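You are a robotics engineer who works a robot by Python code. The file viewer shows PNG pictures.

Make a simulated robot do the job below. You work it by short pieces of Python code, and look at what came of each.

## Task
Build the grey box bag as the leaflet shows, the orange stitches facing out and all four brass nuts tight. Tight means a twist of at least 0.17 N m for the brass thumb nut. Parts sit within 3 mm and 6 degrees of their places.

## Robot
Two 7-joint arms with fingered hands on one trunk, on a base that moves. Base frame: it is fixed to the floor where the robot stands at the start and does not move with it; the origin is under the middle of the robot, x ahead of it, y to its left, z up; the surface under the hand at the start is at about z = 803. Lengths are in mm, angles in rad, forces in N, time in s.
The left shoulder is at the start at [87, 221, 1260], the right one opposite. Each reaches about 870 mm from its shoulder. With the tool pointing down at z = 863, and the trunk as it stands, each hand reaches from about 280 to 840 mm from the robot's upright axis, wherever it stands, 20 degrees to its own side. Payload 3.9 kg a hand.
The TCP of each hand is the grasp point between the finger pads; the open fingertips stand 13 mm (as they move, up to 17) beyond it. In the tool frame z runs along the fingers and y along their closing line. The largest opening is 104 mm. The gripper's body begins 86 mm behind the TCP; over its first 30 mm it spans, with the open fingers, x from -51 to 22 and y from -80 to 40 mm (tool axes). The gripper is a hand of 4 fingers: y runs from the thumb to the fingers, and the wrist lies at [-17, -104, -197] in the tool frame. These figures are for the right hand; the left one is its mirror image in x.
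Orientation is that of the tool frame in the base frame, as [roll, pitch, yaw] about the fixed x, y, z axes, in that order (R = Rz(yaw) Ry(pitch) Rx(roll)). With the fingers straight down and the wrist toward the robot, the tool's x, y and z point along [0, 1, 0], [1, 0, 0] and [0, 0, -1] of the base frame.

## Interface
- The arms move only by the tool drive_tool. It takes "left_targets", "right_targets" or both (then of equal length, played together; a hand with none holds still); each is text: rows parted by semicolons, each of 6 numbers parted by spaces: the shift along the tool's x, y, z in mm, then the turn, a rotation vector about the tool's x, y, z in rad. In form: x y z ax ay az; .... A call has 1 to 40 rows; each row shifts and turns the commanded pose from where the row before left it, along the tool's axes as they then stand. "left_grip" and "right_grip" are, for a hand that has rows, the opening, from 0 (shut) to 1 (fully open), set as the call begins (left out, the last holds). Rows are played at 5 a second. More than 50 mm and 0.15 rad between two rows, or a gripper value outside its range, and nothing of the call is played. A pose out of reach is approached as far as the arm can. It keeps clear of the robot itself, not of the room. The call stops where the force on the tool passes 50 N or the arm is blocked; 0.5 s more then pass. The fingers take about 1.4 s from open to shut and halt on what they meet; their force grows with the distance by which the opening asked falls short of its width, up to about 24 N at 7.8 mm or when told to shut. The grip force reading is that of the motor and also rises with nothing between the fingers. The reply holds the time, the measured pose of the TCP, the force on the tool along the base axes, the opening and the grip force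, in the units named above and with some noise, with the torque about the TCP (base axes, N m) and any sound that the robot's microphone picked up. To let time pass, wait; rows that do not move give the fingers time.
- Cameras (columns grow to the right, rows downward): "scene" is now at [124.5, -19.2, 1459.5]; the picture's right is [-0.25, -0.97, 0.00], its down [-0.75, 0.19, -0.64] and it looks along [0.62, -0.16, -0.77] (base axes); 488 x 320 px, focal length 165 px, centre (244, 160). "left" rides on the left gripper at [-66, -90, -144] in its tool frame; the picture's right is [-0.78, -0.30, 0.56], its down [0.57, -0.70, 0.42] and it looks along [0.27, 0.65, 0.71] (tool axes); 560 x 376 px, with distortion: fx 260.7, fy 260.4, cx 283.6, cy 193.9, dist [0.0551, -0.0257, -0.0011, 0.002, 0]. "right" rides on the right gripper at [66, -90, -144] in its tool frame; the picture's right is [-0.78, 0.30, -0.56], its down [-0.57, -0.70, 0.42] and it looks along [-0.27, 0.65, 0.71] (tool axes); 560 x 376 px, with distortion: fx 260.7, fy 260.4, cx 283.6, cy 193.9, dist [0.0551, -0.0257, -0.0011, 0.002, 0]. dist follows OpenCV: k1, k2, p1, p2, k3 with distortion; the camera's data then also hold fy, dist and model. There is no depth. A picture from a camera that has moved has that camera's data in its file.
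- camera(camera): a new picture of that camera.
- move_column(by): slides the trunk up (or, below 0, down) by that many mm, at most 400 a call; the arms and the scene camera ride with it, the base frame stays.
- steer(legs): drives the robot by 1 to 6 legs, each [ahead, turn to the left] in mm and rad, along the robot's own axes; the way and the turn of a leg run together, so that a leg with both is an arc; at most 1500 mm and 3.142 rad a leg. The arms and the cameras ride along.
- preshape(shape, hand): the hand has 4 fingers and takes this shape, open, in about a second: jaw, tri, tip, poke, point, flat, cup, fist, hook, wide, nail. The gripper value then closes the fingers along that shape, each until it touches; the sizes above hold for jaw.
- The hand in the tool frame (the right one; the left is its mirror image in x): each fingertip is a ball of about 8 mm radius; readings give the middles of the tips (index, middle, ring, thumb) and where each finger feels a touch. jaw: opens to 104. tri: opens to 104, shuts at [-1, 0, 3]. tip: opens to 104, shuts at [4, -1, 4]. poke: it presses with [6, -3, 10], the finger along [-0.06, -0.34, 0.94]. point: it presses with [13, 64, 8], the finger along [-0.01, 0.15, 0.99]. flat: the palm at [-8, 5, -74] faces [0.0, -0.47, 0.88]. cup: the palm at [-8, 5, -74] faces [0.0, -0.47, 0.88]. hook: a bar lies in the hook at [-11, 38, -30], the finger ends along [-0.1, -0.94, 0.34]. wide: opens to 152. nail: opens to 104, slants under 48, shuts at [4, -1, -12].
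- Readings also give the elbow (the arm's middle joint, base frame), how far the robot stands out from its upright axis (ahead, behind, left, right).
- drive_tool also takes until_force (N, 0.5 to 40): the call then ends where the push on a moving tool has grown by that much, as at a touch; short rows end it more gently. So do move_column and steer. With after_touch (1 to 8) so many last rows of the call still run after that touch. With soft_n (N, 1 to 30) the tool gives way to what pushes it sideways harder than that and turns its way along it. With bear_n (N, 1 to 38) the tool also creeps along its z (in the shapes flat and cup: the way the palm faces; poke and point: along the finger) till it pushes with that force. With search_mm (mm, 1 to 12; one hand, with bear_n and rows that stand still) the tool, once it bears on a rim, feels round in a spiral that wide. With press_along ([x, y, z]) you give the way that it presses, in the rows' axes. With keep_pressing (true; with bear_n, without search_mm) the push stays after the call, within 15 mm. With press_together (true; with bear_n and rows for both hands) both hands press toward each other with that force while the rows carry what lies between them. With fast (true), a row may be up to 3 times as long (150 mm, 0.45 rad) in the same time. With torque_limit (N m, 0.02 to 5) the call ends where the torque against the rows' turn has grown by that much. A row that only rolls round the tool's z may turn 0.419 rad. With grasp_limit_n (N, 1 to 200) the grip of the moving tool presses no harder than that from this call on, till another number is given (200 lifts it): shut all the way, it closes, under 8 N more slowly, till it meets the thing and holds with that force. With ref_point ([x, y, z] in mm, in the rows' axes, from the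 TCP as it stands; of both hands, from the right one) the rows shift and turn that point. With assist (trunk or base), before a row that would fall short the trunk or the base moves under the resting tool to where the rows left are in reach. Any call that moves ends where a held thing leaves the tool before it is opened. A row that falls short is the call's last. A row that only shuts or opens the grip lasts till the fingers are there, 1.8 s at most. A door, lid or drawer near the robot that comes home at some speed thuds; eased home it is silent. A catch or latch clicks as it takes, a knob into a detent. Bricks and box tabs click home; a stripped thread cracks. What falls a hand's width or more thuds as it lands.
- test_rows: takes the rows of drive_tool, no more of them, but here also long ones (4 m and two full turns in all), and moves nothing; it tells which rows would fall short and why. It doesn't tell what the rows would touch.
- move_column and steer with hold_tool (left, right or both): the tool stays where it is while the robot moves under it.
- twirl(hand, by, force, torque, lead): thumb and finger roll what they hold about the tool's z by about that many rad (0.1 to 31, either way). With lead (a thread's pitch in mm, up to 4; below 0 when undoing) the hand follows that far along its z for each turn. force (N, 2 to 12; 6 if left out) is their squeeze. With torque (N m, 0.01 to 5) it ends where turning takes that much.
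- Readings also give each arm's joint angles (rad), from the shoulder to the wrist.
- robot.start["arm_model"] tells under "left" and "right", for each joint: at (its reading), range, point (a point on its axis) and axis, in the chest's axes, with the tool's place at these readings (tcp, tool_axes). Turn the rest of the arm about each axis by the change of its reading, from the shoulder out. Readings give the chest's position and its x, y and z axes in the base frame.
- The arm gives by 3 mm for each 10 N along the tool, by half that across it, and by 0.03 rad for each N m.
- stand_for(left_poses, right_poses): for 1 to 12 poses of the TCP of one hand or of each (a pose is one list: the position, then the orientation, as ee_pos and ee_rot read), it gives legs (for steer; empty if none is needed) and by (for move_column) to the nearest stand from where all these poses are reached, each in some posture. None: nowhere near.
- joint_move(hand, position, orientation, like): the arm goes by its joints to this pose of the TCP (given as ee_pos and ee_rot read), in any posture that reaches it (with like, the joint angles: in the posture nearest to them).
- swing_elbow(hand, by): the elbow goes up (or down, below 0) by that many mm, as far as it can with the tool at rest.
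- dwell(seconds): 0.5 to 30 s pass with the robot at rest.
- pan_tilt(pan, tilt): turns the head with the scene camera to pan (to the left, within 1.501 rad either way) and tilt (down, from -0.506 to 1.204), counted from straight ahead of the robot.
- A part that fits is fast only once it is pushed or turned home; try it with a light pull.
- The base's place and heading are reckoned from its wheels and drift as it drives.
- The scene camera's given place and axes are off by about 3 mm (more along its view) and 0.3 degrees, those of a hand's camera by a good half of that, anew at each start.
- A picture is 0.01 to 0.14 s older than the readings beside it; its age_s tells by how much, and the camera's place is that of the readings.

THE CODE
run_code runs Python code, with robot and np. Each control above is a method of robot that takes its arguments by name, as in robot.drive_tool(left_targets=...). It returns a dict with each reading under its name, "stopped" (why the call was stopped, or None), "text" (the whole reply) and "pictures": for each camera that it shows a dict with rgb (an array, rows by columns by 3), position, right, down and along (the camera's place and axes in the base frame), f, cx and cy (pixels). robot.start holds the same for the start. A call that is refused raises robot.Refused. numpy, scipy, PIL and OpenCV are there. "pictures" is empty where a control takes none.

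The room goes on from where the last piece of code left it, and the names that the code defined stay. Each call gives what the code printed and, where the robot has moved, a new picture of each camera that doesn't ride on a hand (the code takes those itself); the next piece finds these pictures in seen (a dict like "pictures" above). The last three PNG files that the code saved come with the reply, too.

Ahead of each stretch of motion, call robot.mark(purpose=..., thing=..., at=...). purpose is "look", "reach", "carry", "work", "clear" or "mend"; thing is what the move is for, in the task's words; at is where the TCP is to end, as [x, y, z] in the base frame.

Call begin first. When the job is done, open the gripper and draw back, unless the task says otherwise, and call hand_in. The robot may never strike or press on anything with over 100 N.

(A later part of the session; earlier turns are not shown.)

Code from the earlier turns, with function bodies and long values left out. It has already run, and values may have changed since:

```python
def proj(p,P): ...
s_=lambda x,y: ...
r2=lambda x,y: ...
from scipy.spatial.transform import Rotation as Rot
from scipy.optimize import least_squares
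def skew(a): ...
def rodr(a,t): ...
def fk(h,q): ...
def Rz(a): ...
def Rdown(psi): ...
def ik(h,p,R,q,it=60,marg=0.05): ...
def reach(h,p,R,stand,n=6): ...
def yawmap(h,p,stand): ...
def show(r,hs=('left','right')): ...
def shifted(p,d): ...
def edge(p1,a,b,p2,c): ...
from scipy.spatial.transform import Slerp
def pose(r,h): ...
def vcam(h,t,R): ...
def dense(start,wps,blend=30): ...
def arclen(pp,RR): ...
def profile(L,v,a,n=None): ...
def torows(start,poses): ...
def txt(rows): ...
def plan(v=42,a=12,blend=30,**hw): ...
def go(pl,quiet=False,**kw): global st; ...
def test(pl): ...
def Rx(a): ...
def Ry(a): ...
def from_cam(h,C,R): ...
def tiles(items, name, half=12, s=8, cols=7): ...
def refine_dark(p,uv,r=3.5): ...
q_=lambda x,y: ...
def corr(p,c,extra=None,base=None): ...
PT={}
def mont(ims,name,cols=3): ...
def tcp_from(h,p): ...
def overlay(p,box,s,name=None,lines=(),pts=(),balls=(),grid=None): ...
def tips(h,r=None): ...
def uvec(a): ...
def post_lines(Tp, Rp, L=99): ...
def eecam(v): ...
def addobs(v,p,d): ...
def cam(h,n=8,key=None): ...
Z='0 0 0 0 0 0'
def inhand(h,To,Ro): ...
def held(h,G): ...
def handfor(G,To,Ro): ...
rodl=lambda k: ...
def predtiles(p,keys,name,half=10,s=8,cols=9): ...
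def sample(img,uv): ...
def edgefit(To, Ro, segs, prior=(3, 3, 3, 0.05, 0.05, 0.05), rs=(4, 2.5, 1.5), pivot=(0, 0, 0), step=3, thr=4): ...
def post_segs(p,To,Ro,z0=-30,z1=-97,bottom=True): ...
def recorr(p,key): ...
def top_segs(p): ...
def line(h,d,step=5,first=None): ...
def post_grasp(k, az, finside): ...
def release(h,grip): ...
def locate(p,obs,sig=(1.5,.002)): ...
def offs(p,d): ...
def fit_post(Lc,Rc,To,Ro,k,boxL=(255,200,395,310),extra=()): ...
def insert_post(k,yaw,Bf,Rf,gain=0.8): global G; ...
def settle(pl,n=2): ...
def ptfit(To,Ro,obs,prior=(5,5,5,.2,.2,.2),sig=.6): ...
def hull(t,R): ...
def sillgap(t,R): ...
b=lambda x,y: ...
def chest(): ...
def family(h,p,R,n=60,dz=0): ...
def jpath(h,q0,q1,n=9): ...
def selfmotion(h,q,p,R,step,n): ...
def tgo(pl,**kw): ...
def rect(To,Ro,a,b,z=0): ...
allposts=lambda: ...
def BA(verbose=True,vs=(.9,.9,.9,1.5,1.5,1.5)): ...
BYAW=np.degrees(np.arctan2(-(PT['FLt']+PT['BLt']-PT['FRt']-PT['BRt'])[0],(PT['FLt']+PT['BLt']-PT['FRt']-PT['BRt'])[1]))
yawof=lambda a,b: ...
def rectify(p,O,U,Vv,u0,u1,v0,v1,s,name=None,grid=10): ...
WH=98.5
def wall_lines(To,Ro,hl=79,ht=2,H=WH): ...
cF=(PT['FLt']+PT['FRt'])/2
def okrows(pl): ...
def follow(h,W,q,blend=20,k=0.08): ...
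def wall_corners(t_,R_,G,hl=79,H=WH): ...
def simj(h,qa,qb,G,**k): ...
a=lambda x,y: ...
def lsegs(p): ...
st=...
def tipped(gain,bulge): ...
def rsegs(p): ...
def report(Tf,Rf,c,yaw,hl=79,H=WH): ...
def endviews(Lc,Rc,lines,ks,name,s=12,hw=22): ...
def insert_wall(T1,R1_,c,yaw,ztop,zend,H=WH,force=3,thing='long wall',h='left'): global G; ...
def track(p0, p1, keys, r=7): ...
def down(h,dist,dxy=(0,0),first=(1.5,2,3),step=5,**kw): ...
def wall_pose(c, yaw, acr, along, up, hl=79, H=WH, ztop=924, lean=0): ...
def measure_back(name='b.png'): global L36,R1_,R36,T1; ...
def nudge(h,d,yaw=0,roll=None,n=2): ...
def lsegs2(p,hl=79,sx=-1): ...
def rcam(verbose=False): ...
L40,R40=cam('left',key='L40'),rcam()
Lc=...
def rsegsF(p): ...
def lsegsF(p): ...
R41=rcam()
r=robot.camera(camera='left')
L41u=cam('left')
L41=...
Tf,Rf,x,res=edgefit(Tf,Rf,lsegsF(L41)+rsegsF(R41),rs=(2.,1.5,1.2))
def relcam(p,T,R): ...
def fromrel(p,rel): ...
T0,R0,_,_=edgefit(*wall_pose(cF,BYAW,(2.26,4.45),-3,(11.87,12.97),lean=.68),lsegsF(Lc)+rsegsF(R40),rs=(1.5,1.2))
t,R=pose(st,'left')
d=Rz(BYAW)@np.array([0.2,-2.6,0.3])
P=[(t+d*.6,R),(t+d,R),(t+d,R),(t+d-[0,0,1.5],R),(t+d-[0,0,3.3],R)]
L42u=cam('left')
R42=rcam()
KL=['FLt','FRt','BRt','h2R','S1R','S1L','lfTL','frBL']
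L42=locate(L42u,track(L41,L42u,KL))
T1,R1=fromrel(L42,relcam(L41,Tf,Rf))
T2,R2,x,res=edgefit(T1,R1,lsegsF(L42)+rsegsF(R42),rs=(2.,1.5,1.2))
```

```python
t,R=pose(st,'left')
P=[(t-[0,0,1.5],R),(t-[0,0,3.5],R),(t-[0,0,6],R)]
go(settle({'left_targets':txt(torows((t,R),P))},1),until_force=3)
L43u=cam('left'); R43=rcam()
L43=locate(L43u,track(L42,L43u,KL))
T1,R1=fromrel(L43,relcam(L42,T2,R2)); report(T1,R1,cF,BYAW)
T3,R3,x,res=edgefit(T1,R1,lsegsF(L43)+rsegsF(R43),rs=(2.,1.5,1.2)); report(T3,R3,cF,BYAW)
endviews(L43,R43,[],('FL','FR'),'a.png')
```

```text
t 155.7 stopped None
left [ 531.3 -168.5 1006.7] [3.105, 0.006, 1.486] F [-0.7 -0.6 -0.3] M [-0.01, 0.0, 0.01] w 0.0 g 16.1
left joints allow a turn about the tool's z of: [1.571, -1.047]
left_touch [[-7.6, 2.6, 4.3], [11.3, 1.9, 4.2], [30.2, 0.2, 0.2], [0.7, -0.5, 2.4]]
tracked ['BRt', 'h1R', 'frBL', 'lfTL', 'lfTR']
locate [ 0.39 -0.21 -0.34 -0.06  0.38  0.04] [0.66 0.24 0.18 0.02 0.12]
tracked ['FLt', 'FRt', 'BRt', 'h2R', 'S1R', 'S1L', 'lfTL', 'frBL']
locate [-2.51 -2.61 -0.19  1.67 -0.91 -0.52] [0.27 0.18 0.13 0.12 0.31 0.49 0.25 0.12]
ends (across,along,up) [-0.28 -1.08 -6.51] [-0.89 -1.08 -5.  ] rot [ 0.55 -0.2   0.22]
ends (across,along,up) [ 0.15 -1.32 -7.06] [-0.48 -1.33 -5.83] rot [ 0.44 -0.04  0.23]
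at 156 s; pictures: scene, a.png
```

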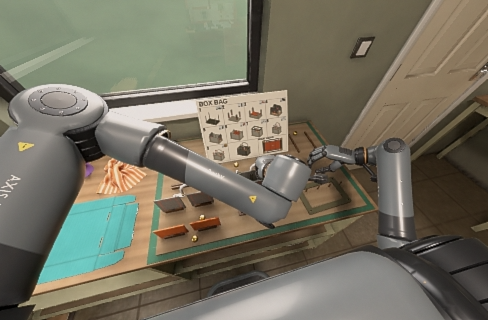

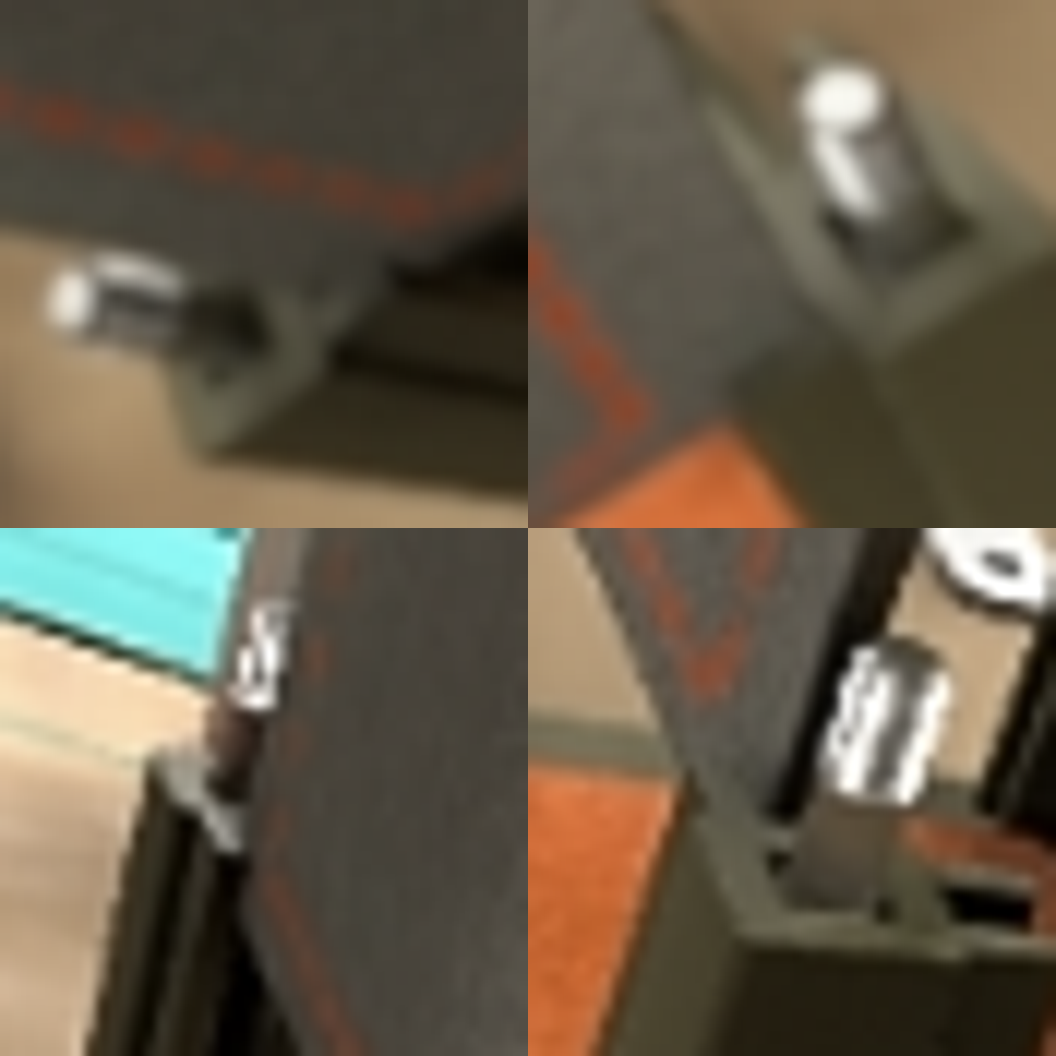

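```python
down('left',96,dxy=(0,0.3),first=(3,4,5),until_force=3)
L44=cam('left'); R44=rcam()
overlay(R44,(40,20,320,290),4,'a.png',lines=wall_lines(np.r_[cF[:2],824.5+WH],Rz(BYAW)))
overlay(L44,(0,0,560,376),2.5,'b.png')
```

```text
t 160.5 stopped stopped in row 20 (left hand): the force on the tool changed by as much as was asked; the commanded pose now lies on the row's line, as far along as the tool got
left [ 529.9 -171.4  914.1] [3.103, 0.007, 1.485] F [0.1 0.4 0.3] M [-0.04, -0.02, -0.02] w 0.0 g 15.3
left joints allow a turn about the tool's z of: [2.967, -1.222]
stopped in row 20 (left hand): the force on the tool changed by as much as was asked; the commanded pose now lies on the row's line, as far along as the tool got
left_touch [[-8.1, 2.8, 4.0], [11.7, 2.1, 4.5], [30.1, 1.2, -0.7], [1.2, -0.9, 2.4]]
tracked ['FRt', 'BRt', 'h1R', 'frBL', 'S1R', 'lfTL', 'lfTR']
locate [ 0.43 -0.06 -0.44 -0.09  0.21 -0.33] [0.13 0.62 0.01 0.24 0.2  0.08 0.14]
at 161 s; pictures: scene, a.png, b.png
```

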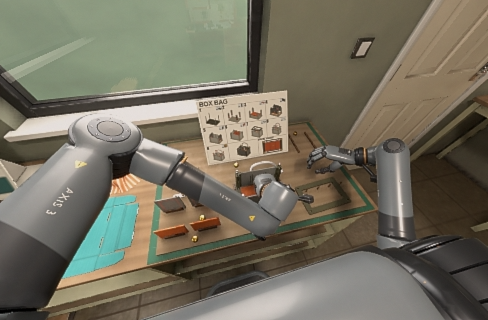

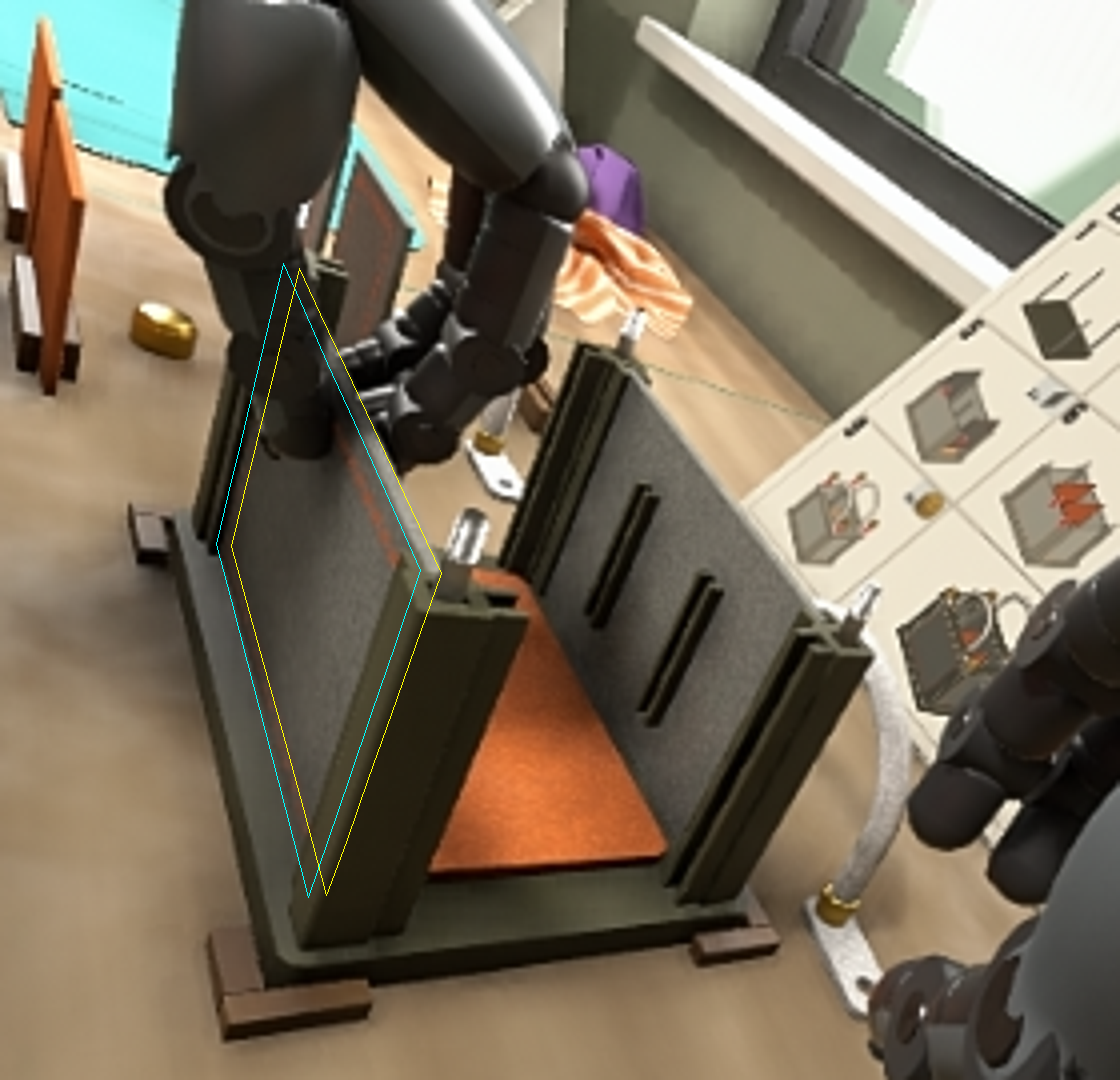

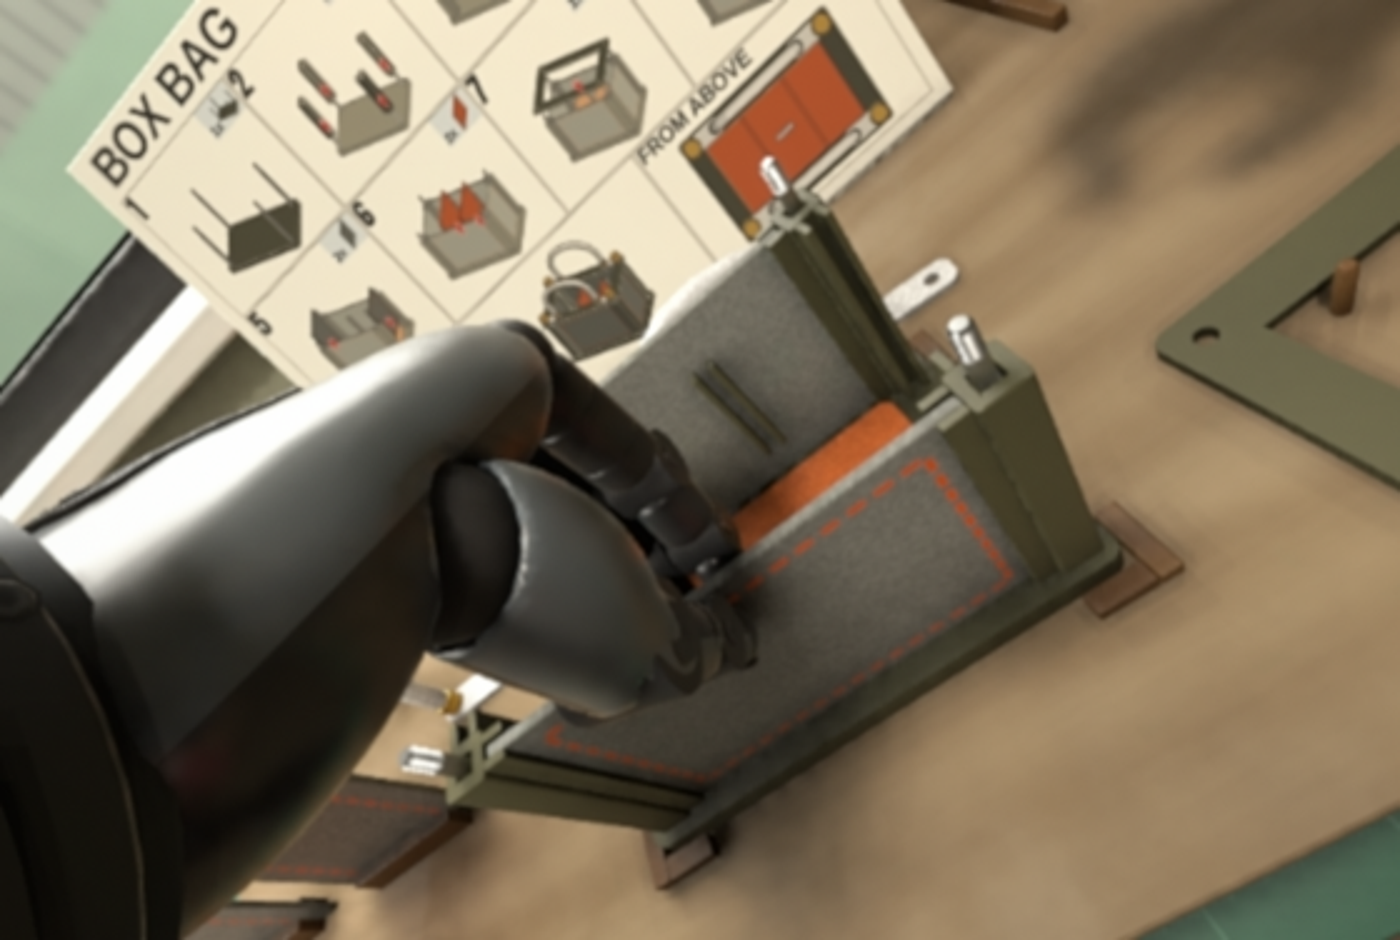

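```python
robot.mark(purpose='clear',thing='front long wall',at=[531,-165,965])
release('left',0.25)
t,R=pose(st,'left')
S1c=(PT['S1R']+PT['S1L'])/2; S1yaw=-2.14
Rg=Rdown(S1yaw-2)
tg=S1c+Rz(S1yaw)@[1,-7,-9]
robot.mark(purpose='reach',thing='short wall',at=tg.tolist())
pl=settle(plan(left=[(t+[0,0,62],R),(tg+[0,0,72],Rg),(tg+[0,0,32],Rg)],blend=25),2)
tgo(pl)
L45=cam('left',key='L45'); R45=rcam()
SH=lambda c,yaw:wall_lines(c,Rz(yaw),hl=44)
overlay(L45,(0,0,560,376),2.5,'a.png',lines=SH(S1c,S1yaw))
overlay(R45,(0,0,280,200),5,'b.png',lines=SH(S1c,S1yaw))
```

```text
t 165.0 stopped None
left [604.2  67.7 932.1] [-3.14, 0.004, 1.499] F [0.1 0.6 0.8] M [-0.02, 0.0, -0.01] w 23.4 g 0.2
left joints allow a turn about the tool's z of: [5.411, -1.396]
left_mean force [0.5, 0.01, -0.41]
tracked ['FLt', 'FRt', 'BRt', 'h1R', 'frBL', 'S1R', 'lfTL', 'lfTR']
locate [ 0.33 -0.01 -0.41 -0.1   0.18 -0.22] [0.23 0.14 0.74 0.11 0.21 0.08 0.16 0.12]
at 165 s; pictures: scene, a.png, b.png
```

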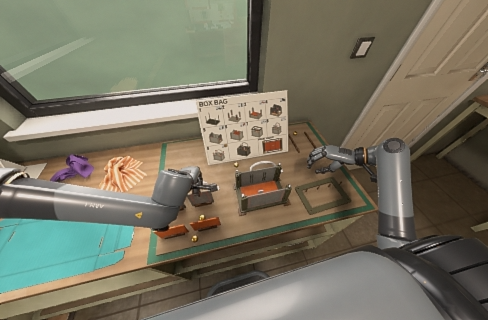

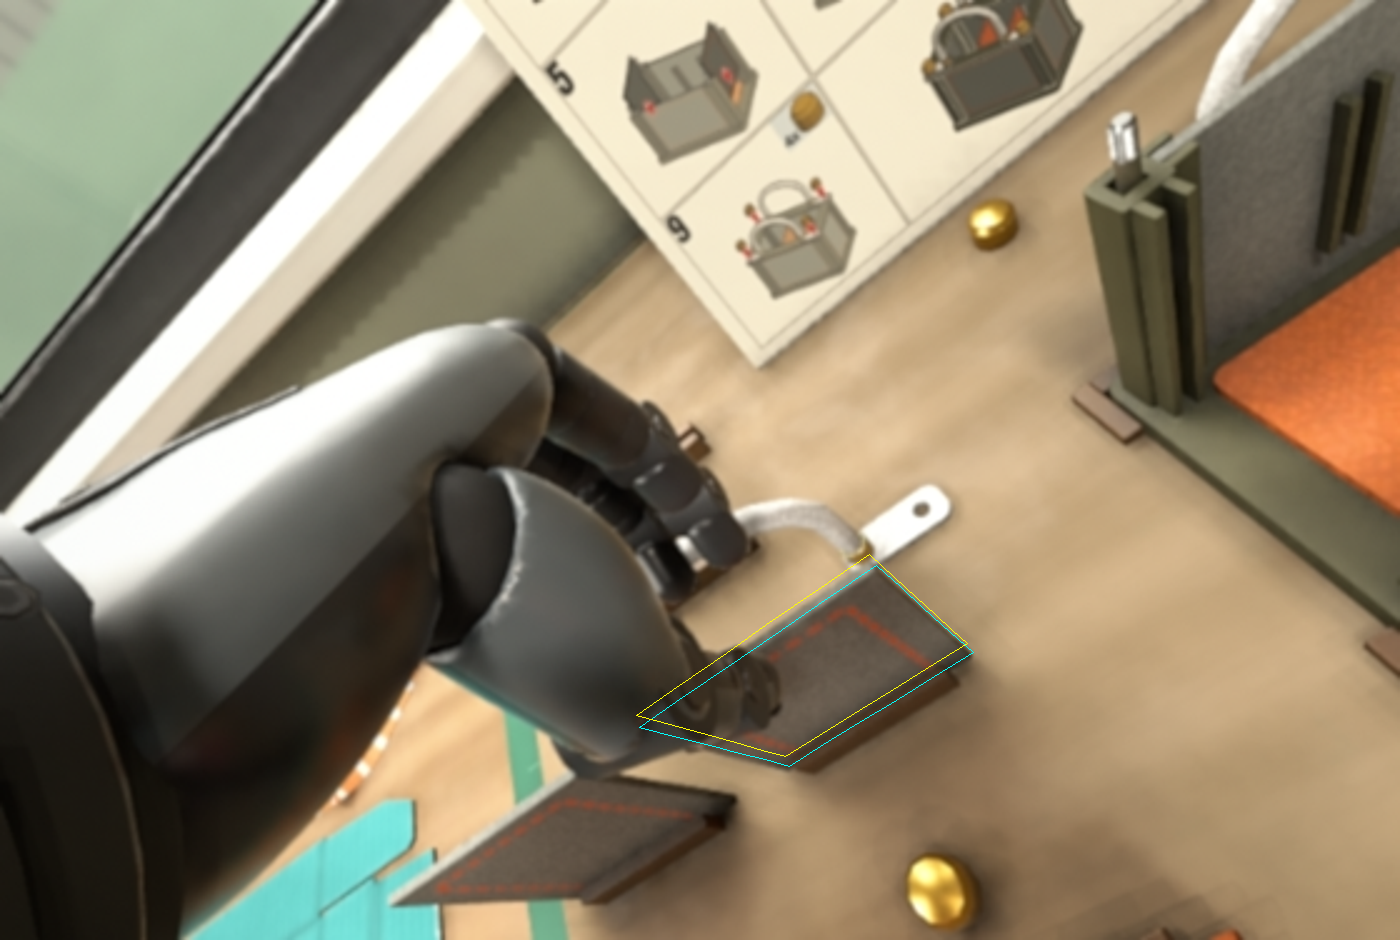

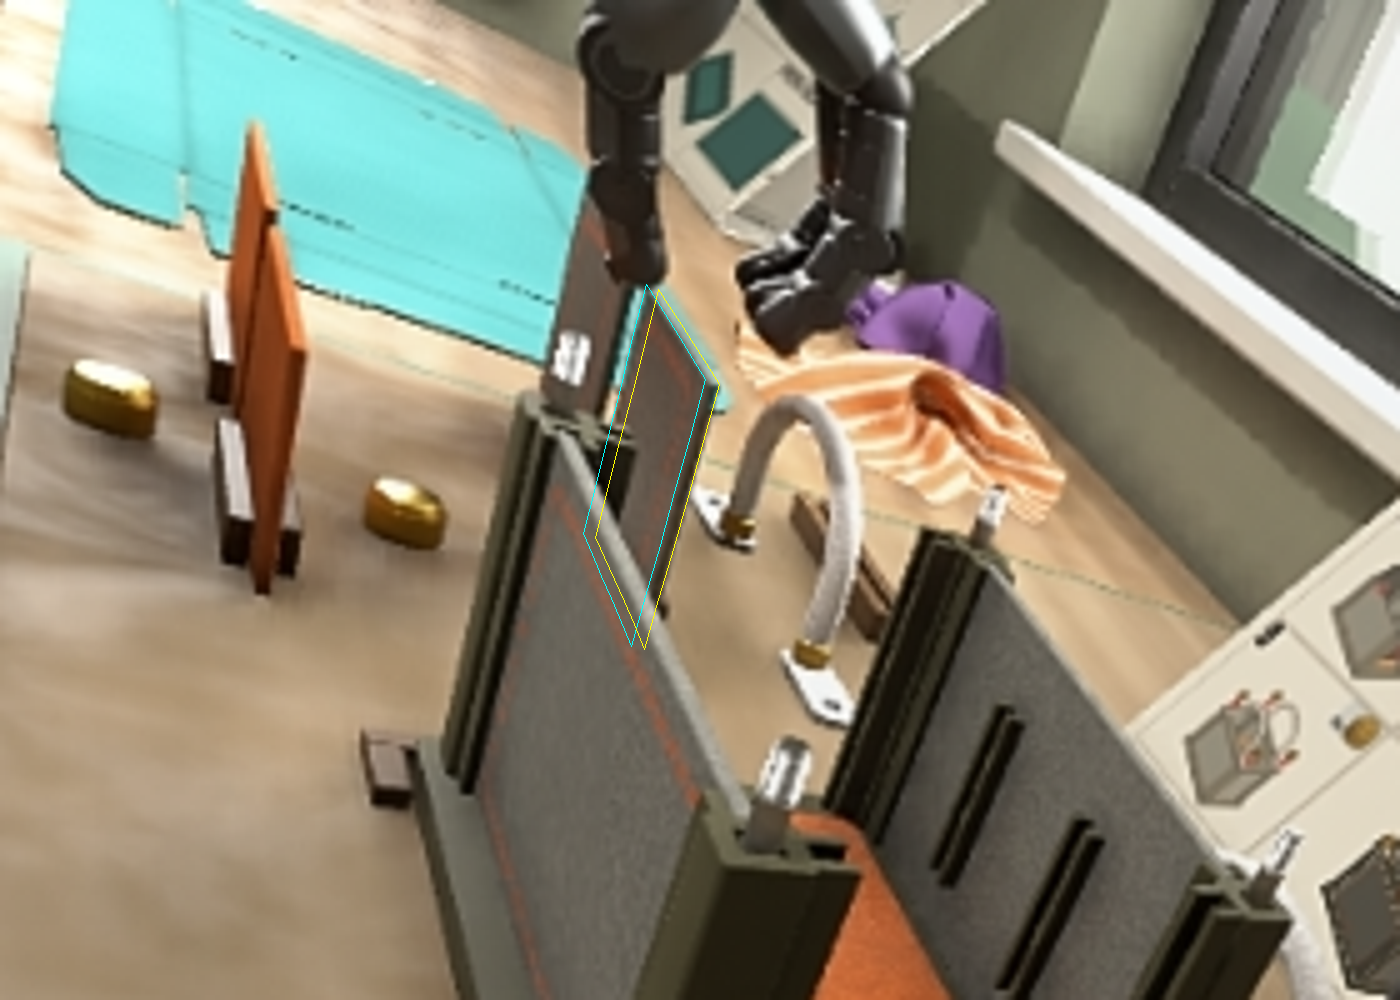

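```python
t,R=pose(st,'left')
tg=S1c+Rz(S1yaw)@[1,-7,-9]
tgo(settle(plan(left=[(tg+[0,-2,1],Rg)],v=14,a=6),1),until_force=4)
go({'left_targets':Z},left_grip=0,grasp_limit_n=16)
L46=cam('left',key='L46')
overlay(L46,(150,100,450,376),4,'a.png',lines=SH(S1c,S1yaw))
G=inhand('left',S1c,Rz(S1yaw)); print(G[0])
cL=(PT['FLt']+PT['BLt'])/2; cR=(PT['FRt']+PT['BRt'])/2; print(cL,cR, PT['BLt']-PT['FLt'],PT['BRt']-PT['FRt'])
```

```text
t 166.7 stopped None
left [603.9  61.5 901.5] [-3.14, 0.004, 1.499] F [0.2 0.3 0. ] M [0.0, -0.01, 0.01] w 23.4 g 0.0
left joints allow a turn about the tool's z of: [5.76, -1.396]
t 168.0 stopped None
left [604.3  61.  902.1] [-3.14, 0.004, 1.501] F [ 0.3 -0.7  1.9] M [0.02, 0.03, 0.03] w 0.2 g 16.0
left joints allow a turn about the tool's z of: [5.76, -1.396]
left_mean force [0.05, -0.3, 0.43]
left_touch [[-7.1, -1.2, 5.3], None, [29.7, -2.9, 0.8], [0.6, -4.3, 4.8]]
[10.22 -2.2  -9.21]
[587.53 -85.59 943.09] [ 581.24 -261.72  943.03] [106.06  -3.12  -0.27] [106.1   -3.77  -0.1 ]
at 168 s; pictures: scene, a.png
```

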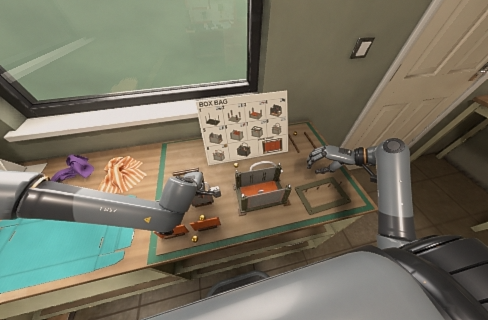

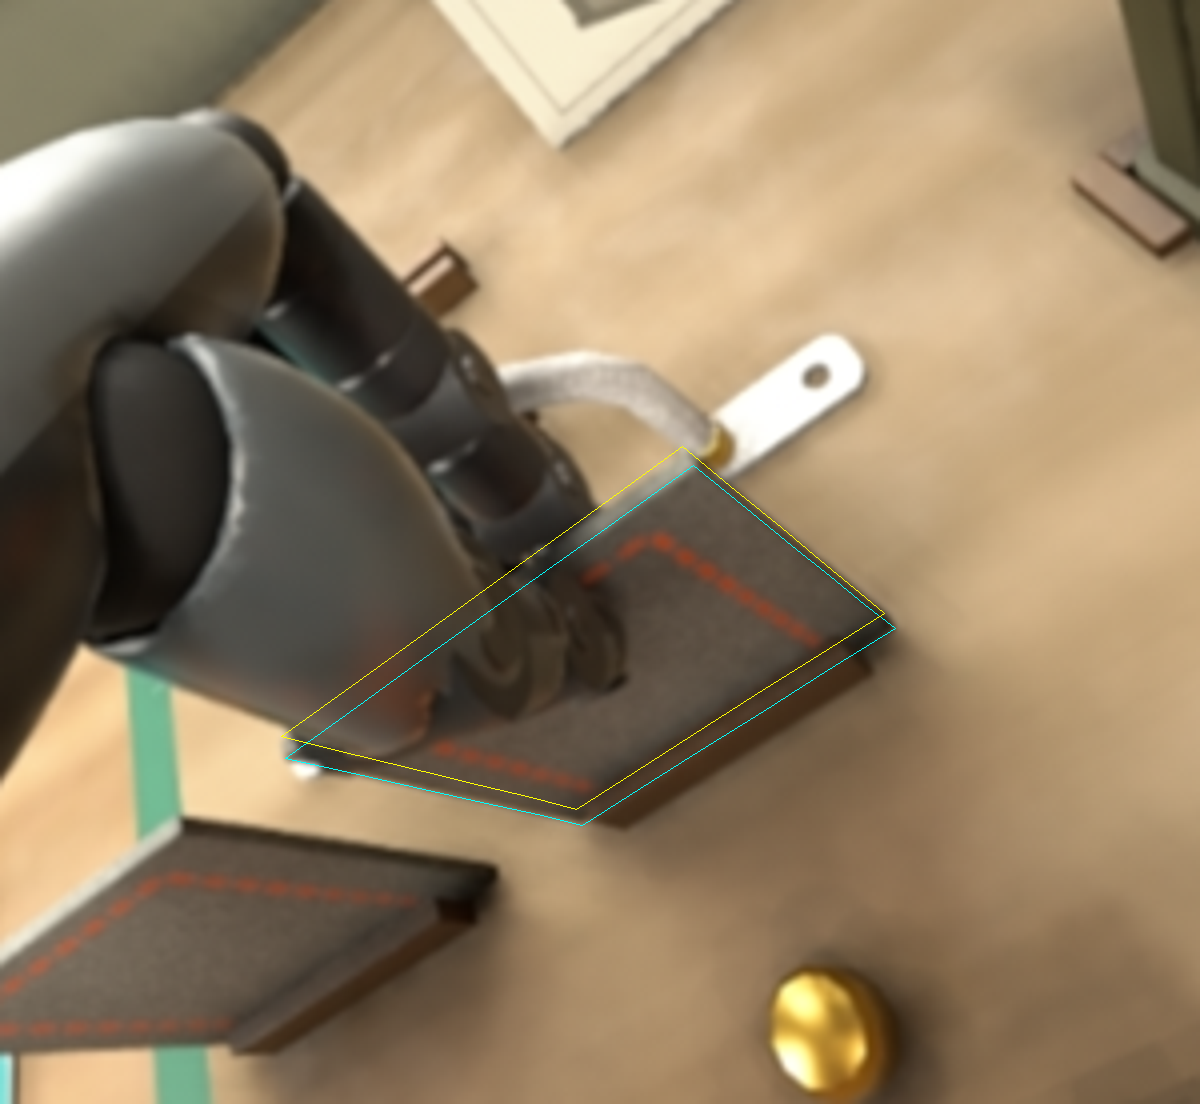

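```python
t,R=pose(st,'left')
G=inhand('left',S1c,Rz(S1yaw+1))
LYAW=-91.8
th,Rh=handfor(G,np.r_[cL[:2],924+13+WH],Rz(LYAW))
robot.mark(purpose='carry',thing='short wall',at=(th-[0,0,112]).tolist())
tgo(line('left',[0,0,20],step=8,first=(3,5)) if False else {'left_targets':txt(torows((t,R),[(t+[0,0,d],R) for d in (3,8,16,28)]))},quiet=True)
t1,R1=pose(st,'left')
pl=settle(plan(left=[(t+[0,0,85],R),(np.array([592,5,1045.]),Rz(-55)@R),(th+[0,0,22],Rh),(th,Rh)],blend=30),3)
tgo(pl)
L47=cam('left',key='L47'); R47=rcam()
To,Ro=held('left',G); ln=wall_lines(To,Ro,hl=44)
report(To,Ro,cL,LYAW,hl=44)
overlay(L47,(0,0,560,376),2.5,'a.png',lines=ln+[(l,(255,0,255)) for l in allposts()])
overlay(R47,(0,0,280,200),5,'b.png',lines=ln)
```

```text
t 173.5 stopped None
left [ 576.8  -85.6 1023.6] [-3.139, 0.004, -0.078] F [ 0.   0.3 -0.9] M [0.04, -0.01, -0.01] w 0.2 g 16.1
left joints allow a turn about the tool's z of: [2.967, -0.175]
left_mean force [0.32, 0.04, -0.52]
left_touch [[-8.0, 3.4, 5.1], [9.7, 0.6, 2.3], [29.3, -2.6, -0.1], [0.8, -2.3, 4.4]]
tracked ['FRt', 'h1R', 'frBL', 'lfTL', 'lfTR']
locate [ 0.35  0.12 -0.38 -0.08  0.03 -0.18] [0.14 0.15 0.18 0.02 0.04]
ends (across,along,up) [-1.3  -0.37 10.27] [-1.59 -0.37 10.27] rot [0.   0.06 0.19]
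at 174 s; pictures: scene, a.png, b.png
```

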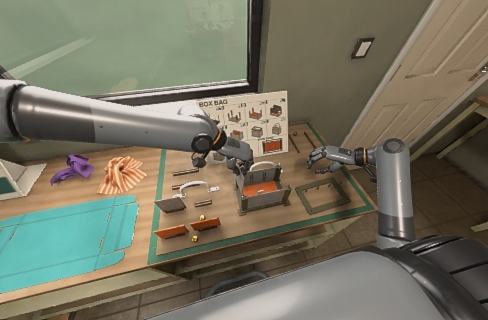

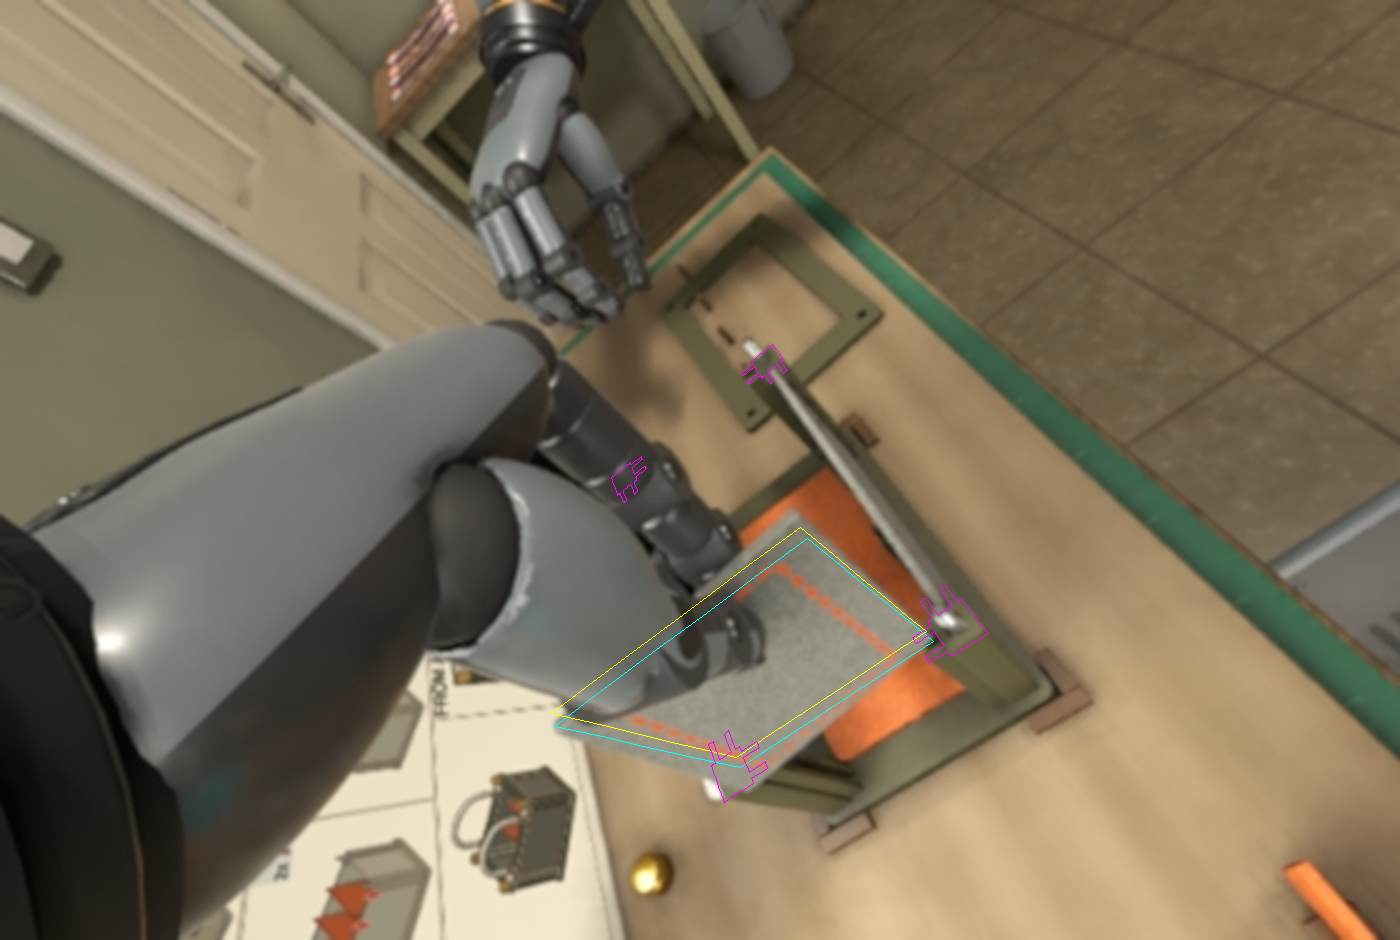

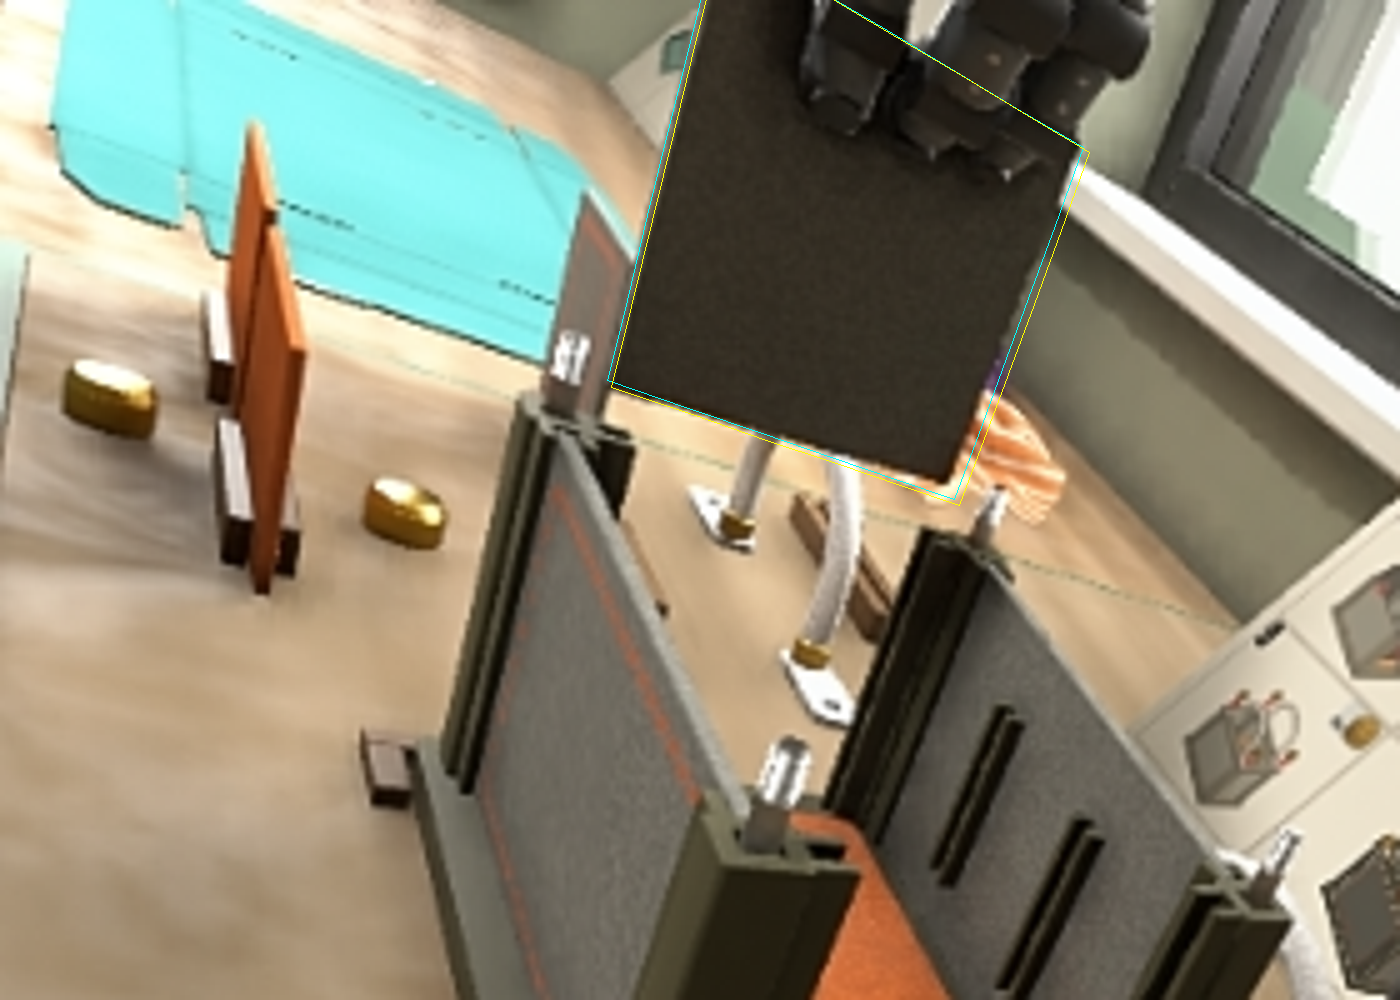

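```python
predtiles(L47,['FLt','FRt','BLt','frBL','frFL','frFR','h2R','h1R'],'a.png',half=10,s=8,cols=6)
tl=[('c%d'%i,L47,proj(L47,To+Ro@np.array(c))[0]) for i,c in enumerate([(-2,-44,0),(-2,44,0),(-2,-44,-WH),(-2,44,-WH)])]+[('r%d'%i,R47,proj(R47,To+Ro@np.array(c))[0]) for i,c in enumerate([(2,44,0),(2,-44,-WH),(2,44,-WH)])]
tiles(tl,'b.png',half=14,s=8,cols=4)
```

```text
at 174 s; pictures: a.png, b.png
```

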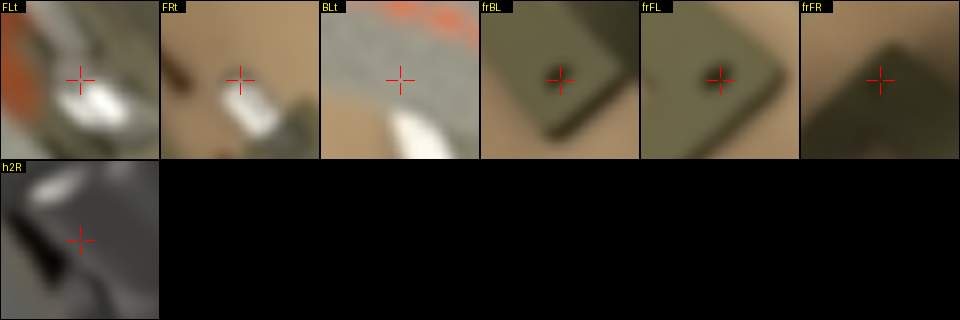

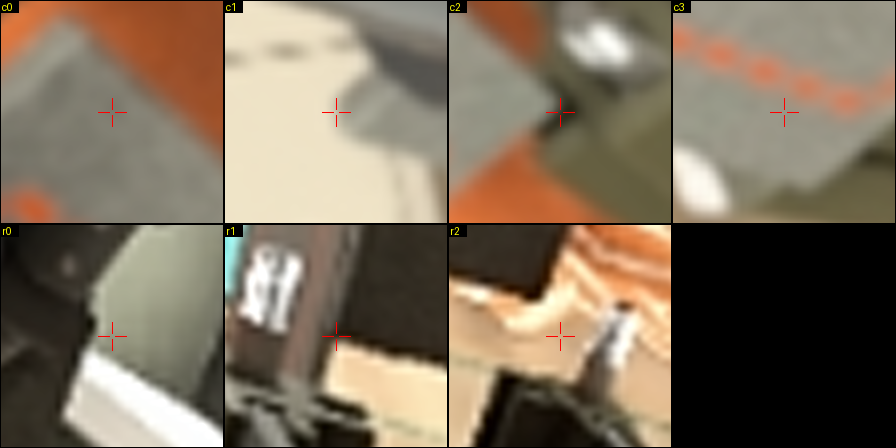

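```python
L47c=locate(L47,offs(L47,{'FLt':(-6,-5),'FRt':(-4,0),'frBL':(-1,-2),'frFL':(-3,-2)}))
def cu(p,c,o): return (p,np.array(c,float),proj(p,To+Ro@np.array(c))[0]+np.array(o)/8)
obs=[(L47c,np.array(c,float),proj(L47,To+Ro@np.array(c))[0]+np.array(o)/8) for c,o in [((-2,-44,0),(-24,-72)),((-2,44,0),(3,12)),((-2,-44,-WH),(-4,-6)),((-2,44,-WH),(-8,100))]]+[cu(R47,(2,-44,-WH),(-3,3)),cu(R47,(2,44,-WH),(-22,-38))]
def fitpts(To,Ro,obs):
    f=lambda x:np.concatenate([proj(p,To+x[:3]+Rot.from_rotvec(x[3:]).as_matrix()@Ro@c)[0]-u for p,c,u in obs])
    s=least_squares(f,np.zeros(6),loss='soft_l1'); print(s.fun.reshape(-1,2).round(1).tolist()); return To+s.x[:3],Rot.from_rotvec(s.x[3:]).as_matrix()@Ro
T1,R1=fitpts(To,Ro,obs); report(T1,R1,cL,LYAW,hl=44)
def lsegsS(p,hl=44,H=WH): return [(p,[-2,-hl+3,0],[-2,-hl+18,0]),(p,[2,-hl+3,0],[2,-hl+18,0]),(p,[-2,-hl,-5],[-2,-hl,-H+5]),(p,[-2,hl,-5],[-2,hl,-H+8]),(p,[-2,-hl+4,-H],[-2,hl-4,-H])]
def rsegsS(p,hl=44,H=WH): return [(p,[2,-hl+3,-H],[2,hl-3,-H]),(p,[2,hl,-8],[2,hl,-H+3]),(p,[2,-hl,-20],[2,-hl,-H+3])]
T2,R2,x,res=edgefit(T1,R1,lsegsS(L47c)+rsegsS(R47),rs=(2.,1.5,1.2)); print(res); report(T2,R2,cL,LYAW,hl=44)
ln=wall_lines(T2,R2,hl=44)
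overlay(L47c,(200,180,440,350),5,'a.png',lines=ln+[(l,(255,0,255)) for l in allposts()])
overlay(R47,(90,0,240,130),8,'b.png',lines=ln+[(l,(255,0,255)) for l in allposts()])
```

```text
locate [-0.26  0.71  0.02  0.26 -0.29 -0.14] [0.07 0.22 0.16 0.09]
[[0.0, -0.6], [0.1, 0.4], [-0.0, 1.5], [3.7, -1.6], [1.1, -0.1], [0.8, -0.2]]
ends (across,along,up) [-2.34  0.38 10.09] [-13.    -0.31  12.92] rot [1.85 4.33 7.1 ]
[(7, -0.12), (7, 0.08), (21, 0.33), (18, -0.25), (28, -0.01), (21, -0.02), (20, 0.51), (11, -0.16)]
ends (across,along,up) [-1.41 -0.66  9.86] [-12.13  -1.33  11.38] rot [0.99 3.74 7.06]
at 174 s; pictures: a.png, b.png
```

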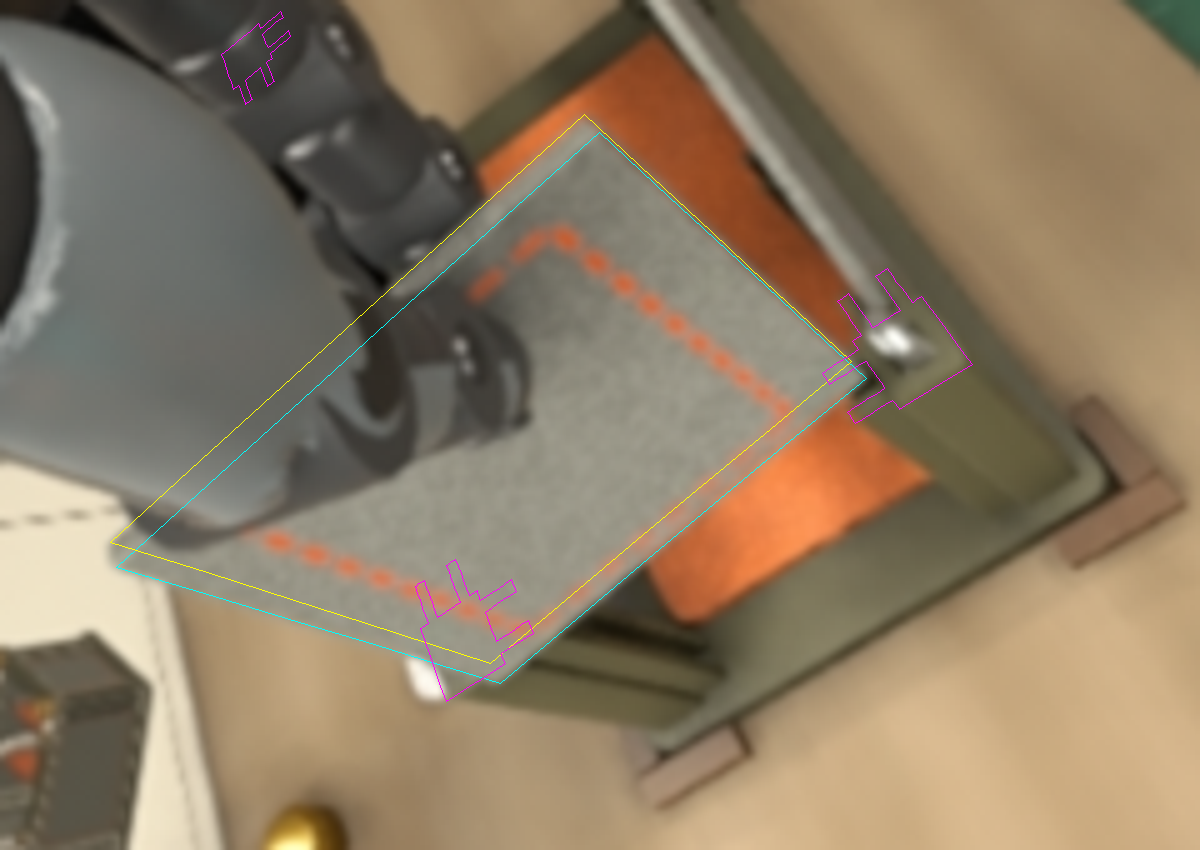

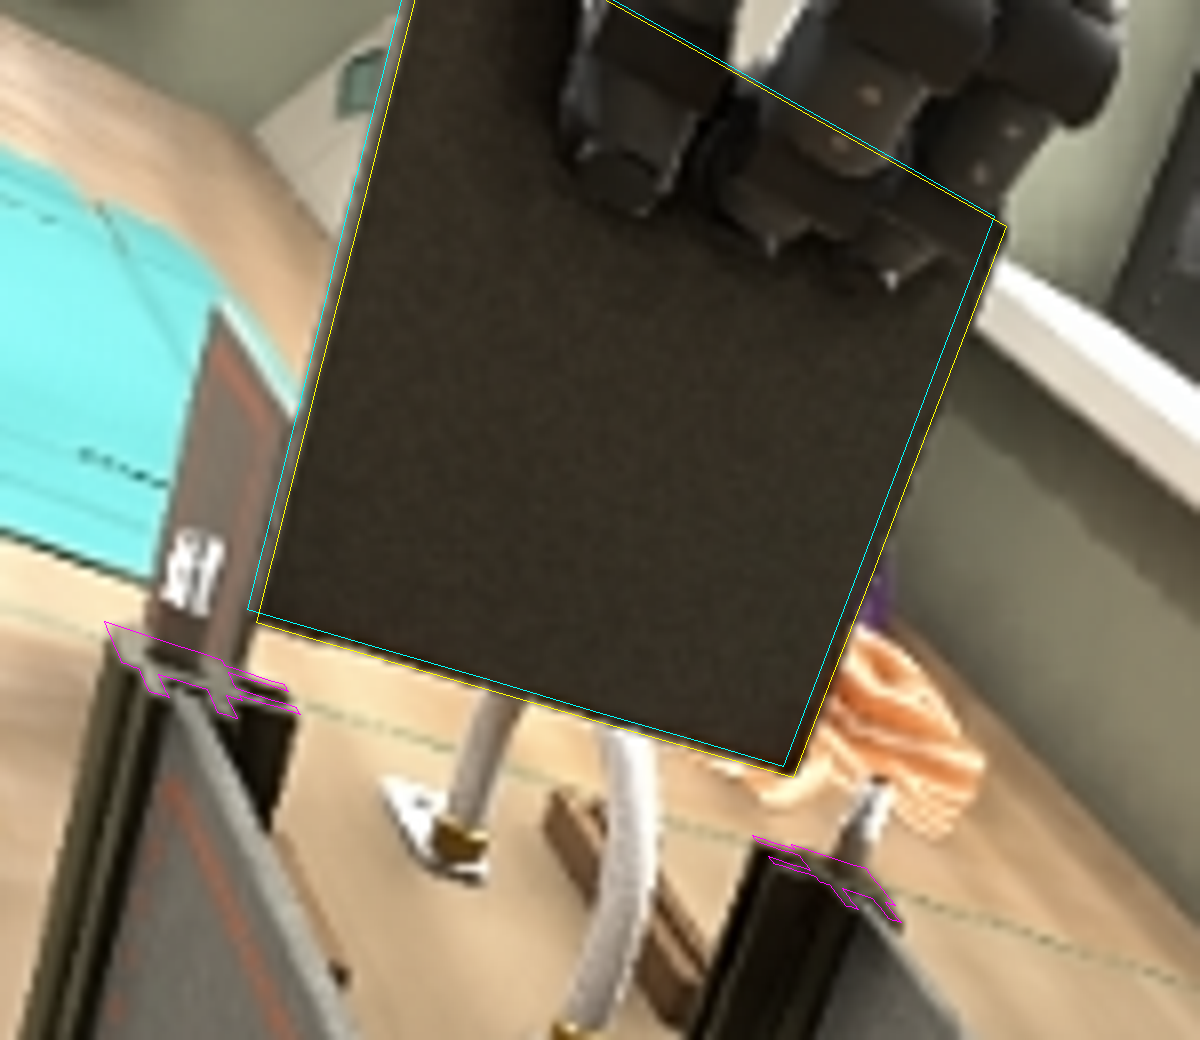

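```python
G=inhand('left',T2,R2)
REL=relcam(L47c,T2,R2)
def moveobj(h,G,Tn,Rn,n=3,mid=.65,lift=1,**kw):
    tt,Rt=handfor(G,Tn,Rn); t,R=pose(st,h)
    ang=np.linalg.norm(Rot.from_matrix(Rt@R.T).as_rotvec()); d=np.linalg.norm(tt-t)
    k=max(2,int(np.ceil(max(ang/.045,d/5))))
    s=np.sin(np.linspace(0,np.pi/2,k+1)[1:])
    sl=Slerp([0,1],Rot.from_matrix([R,Rt]))
    P=[(t+(tt-t)*np.array([a,a,a*a]),sl(a).as_matrix()) for a in s]
    return tgo(settle({h+'_targets':txt(torows((t,R),P))},n),**kw)
moveobj('left',G,np.r_[cL[:2],924+5.5+WH],Rz(LYAW),until_force=3)
L48=cam('left',key='L48'); R48=rcam()
To,Ro=fromrel(L48,REL); report(To,Ro,cL,LYAW,hl=44)
predtiles(L48,['FLt','FRt','BLt','frBL','frFL'],'a.png',half=10,s=8,cols=6)
overlay(L48,(200,180,440,350),5,'b.png',lines=wall_lines(To,Ro,hl=44)+[(l,(255,0,255)) for l in allposts()])
```

```text
t 175.1 stopped None
left [ 579.8  -84.8 1019.4] [3.078, 0.01, -0.202] F [ 0.9 -0.4 -0.4] M [-0.01, 0.0, -0.04] w 0.2 g 15.7
left joints allow a turn about the tool's z of: [2.793, -0.175]
left_mean force [0.07, 0.1, -0.17]
left_touch [[-8.4, 2.4, 4.7], [10.0, 0.3, 2.7], [29.4, -2.7, -0.1], [0.1, -2.3, 4.1]]
tracked ['FLt', 'FRt', 'h1R', 'frBL', 'lfTL', 'lfTR']
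locate [ 0.4   0.05 -0.47 -0.1   0.15 -0.45] [0.35 0.09 0.12 0.14 0.07 0.09]
ends (across,along,up) [0.06 1.4  6.09] [0.12 1.4  6.08] rot [-0.01  0.04 -0.04]
at 175 s; pictures: scene, a.png, b.png
```

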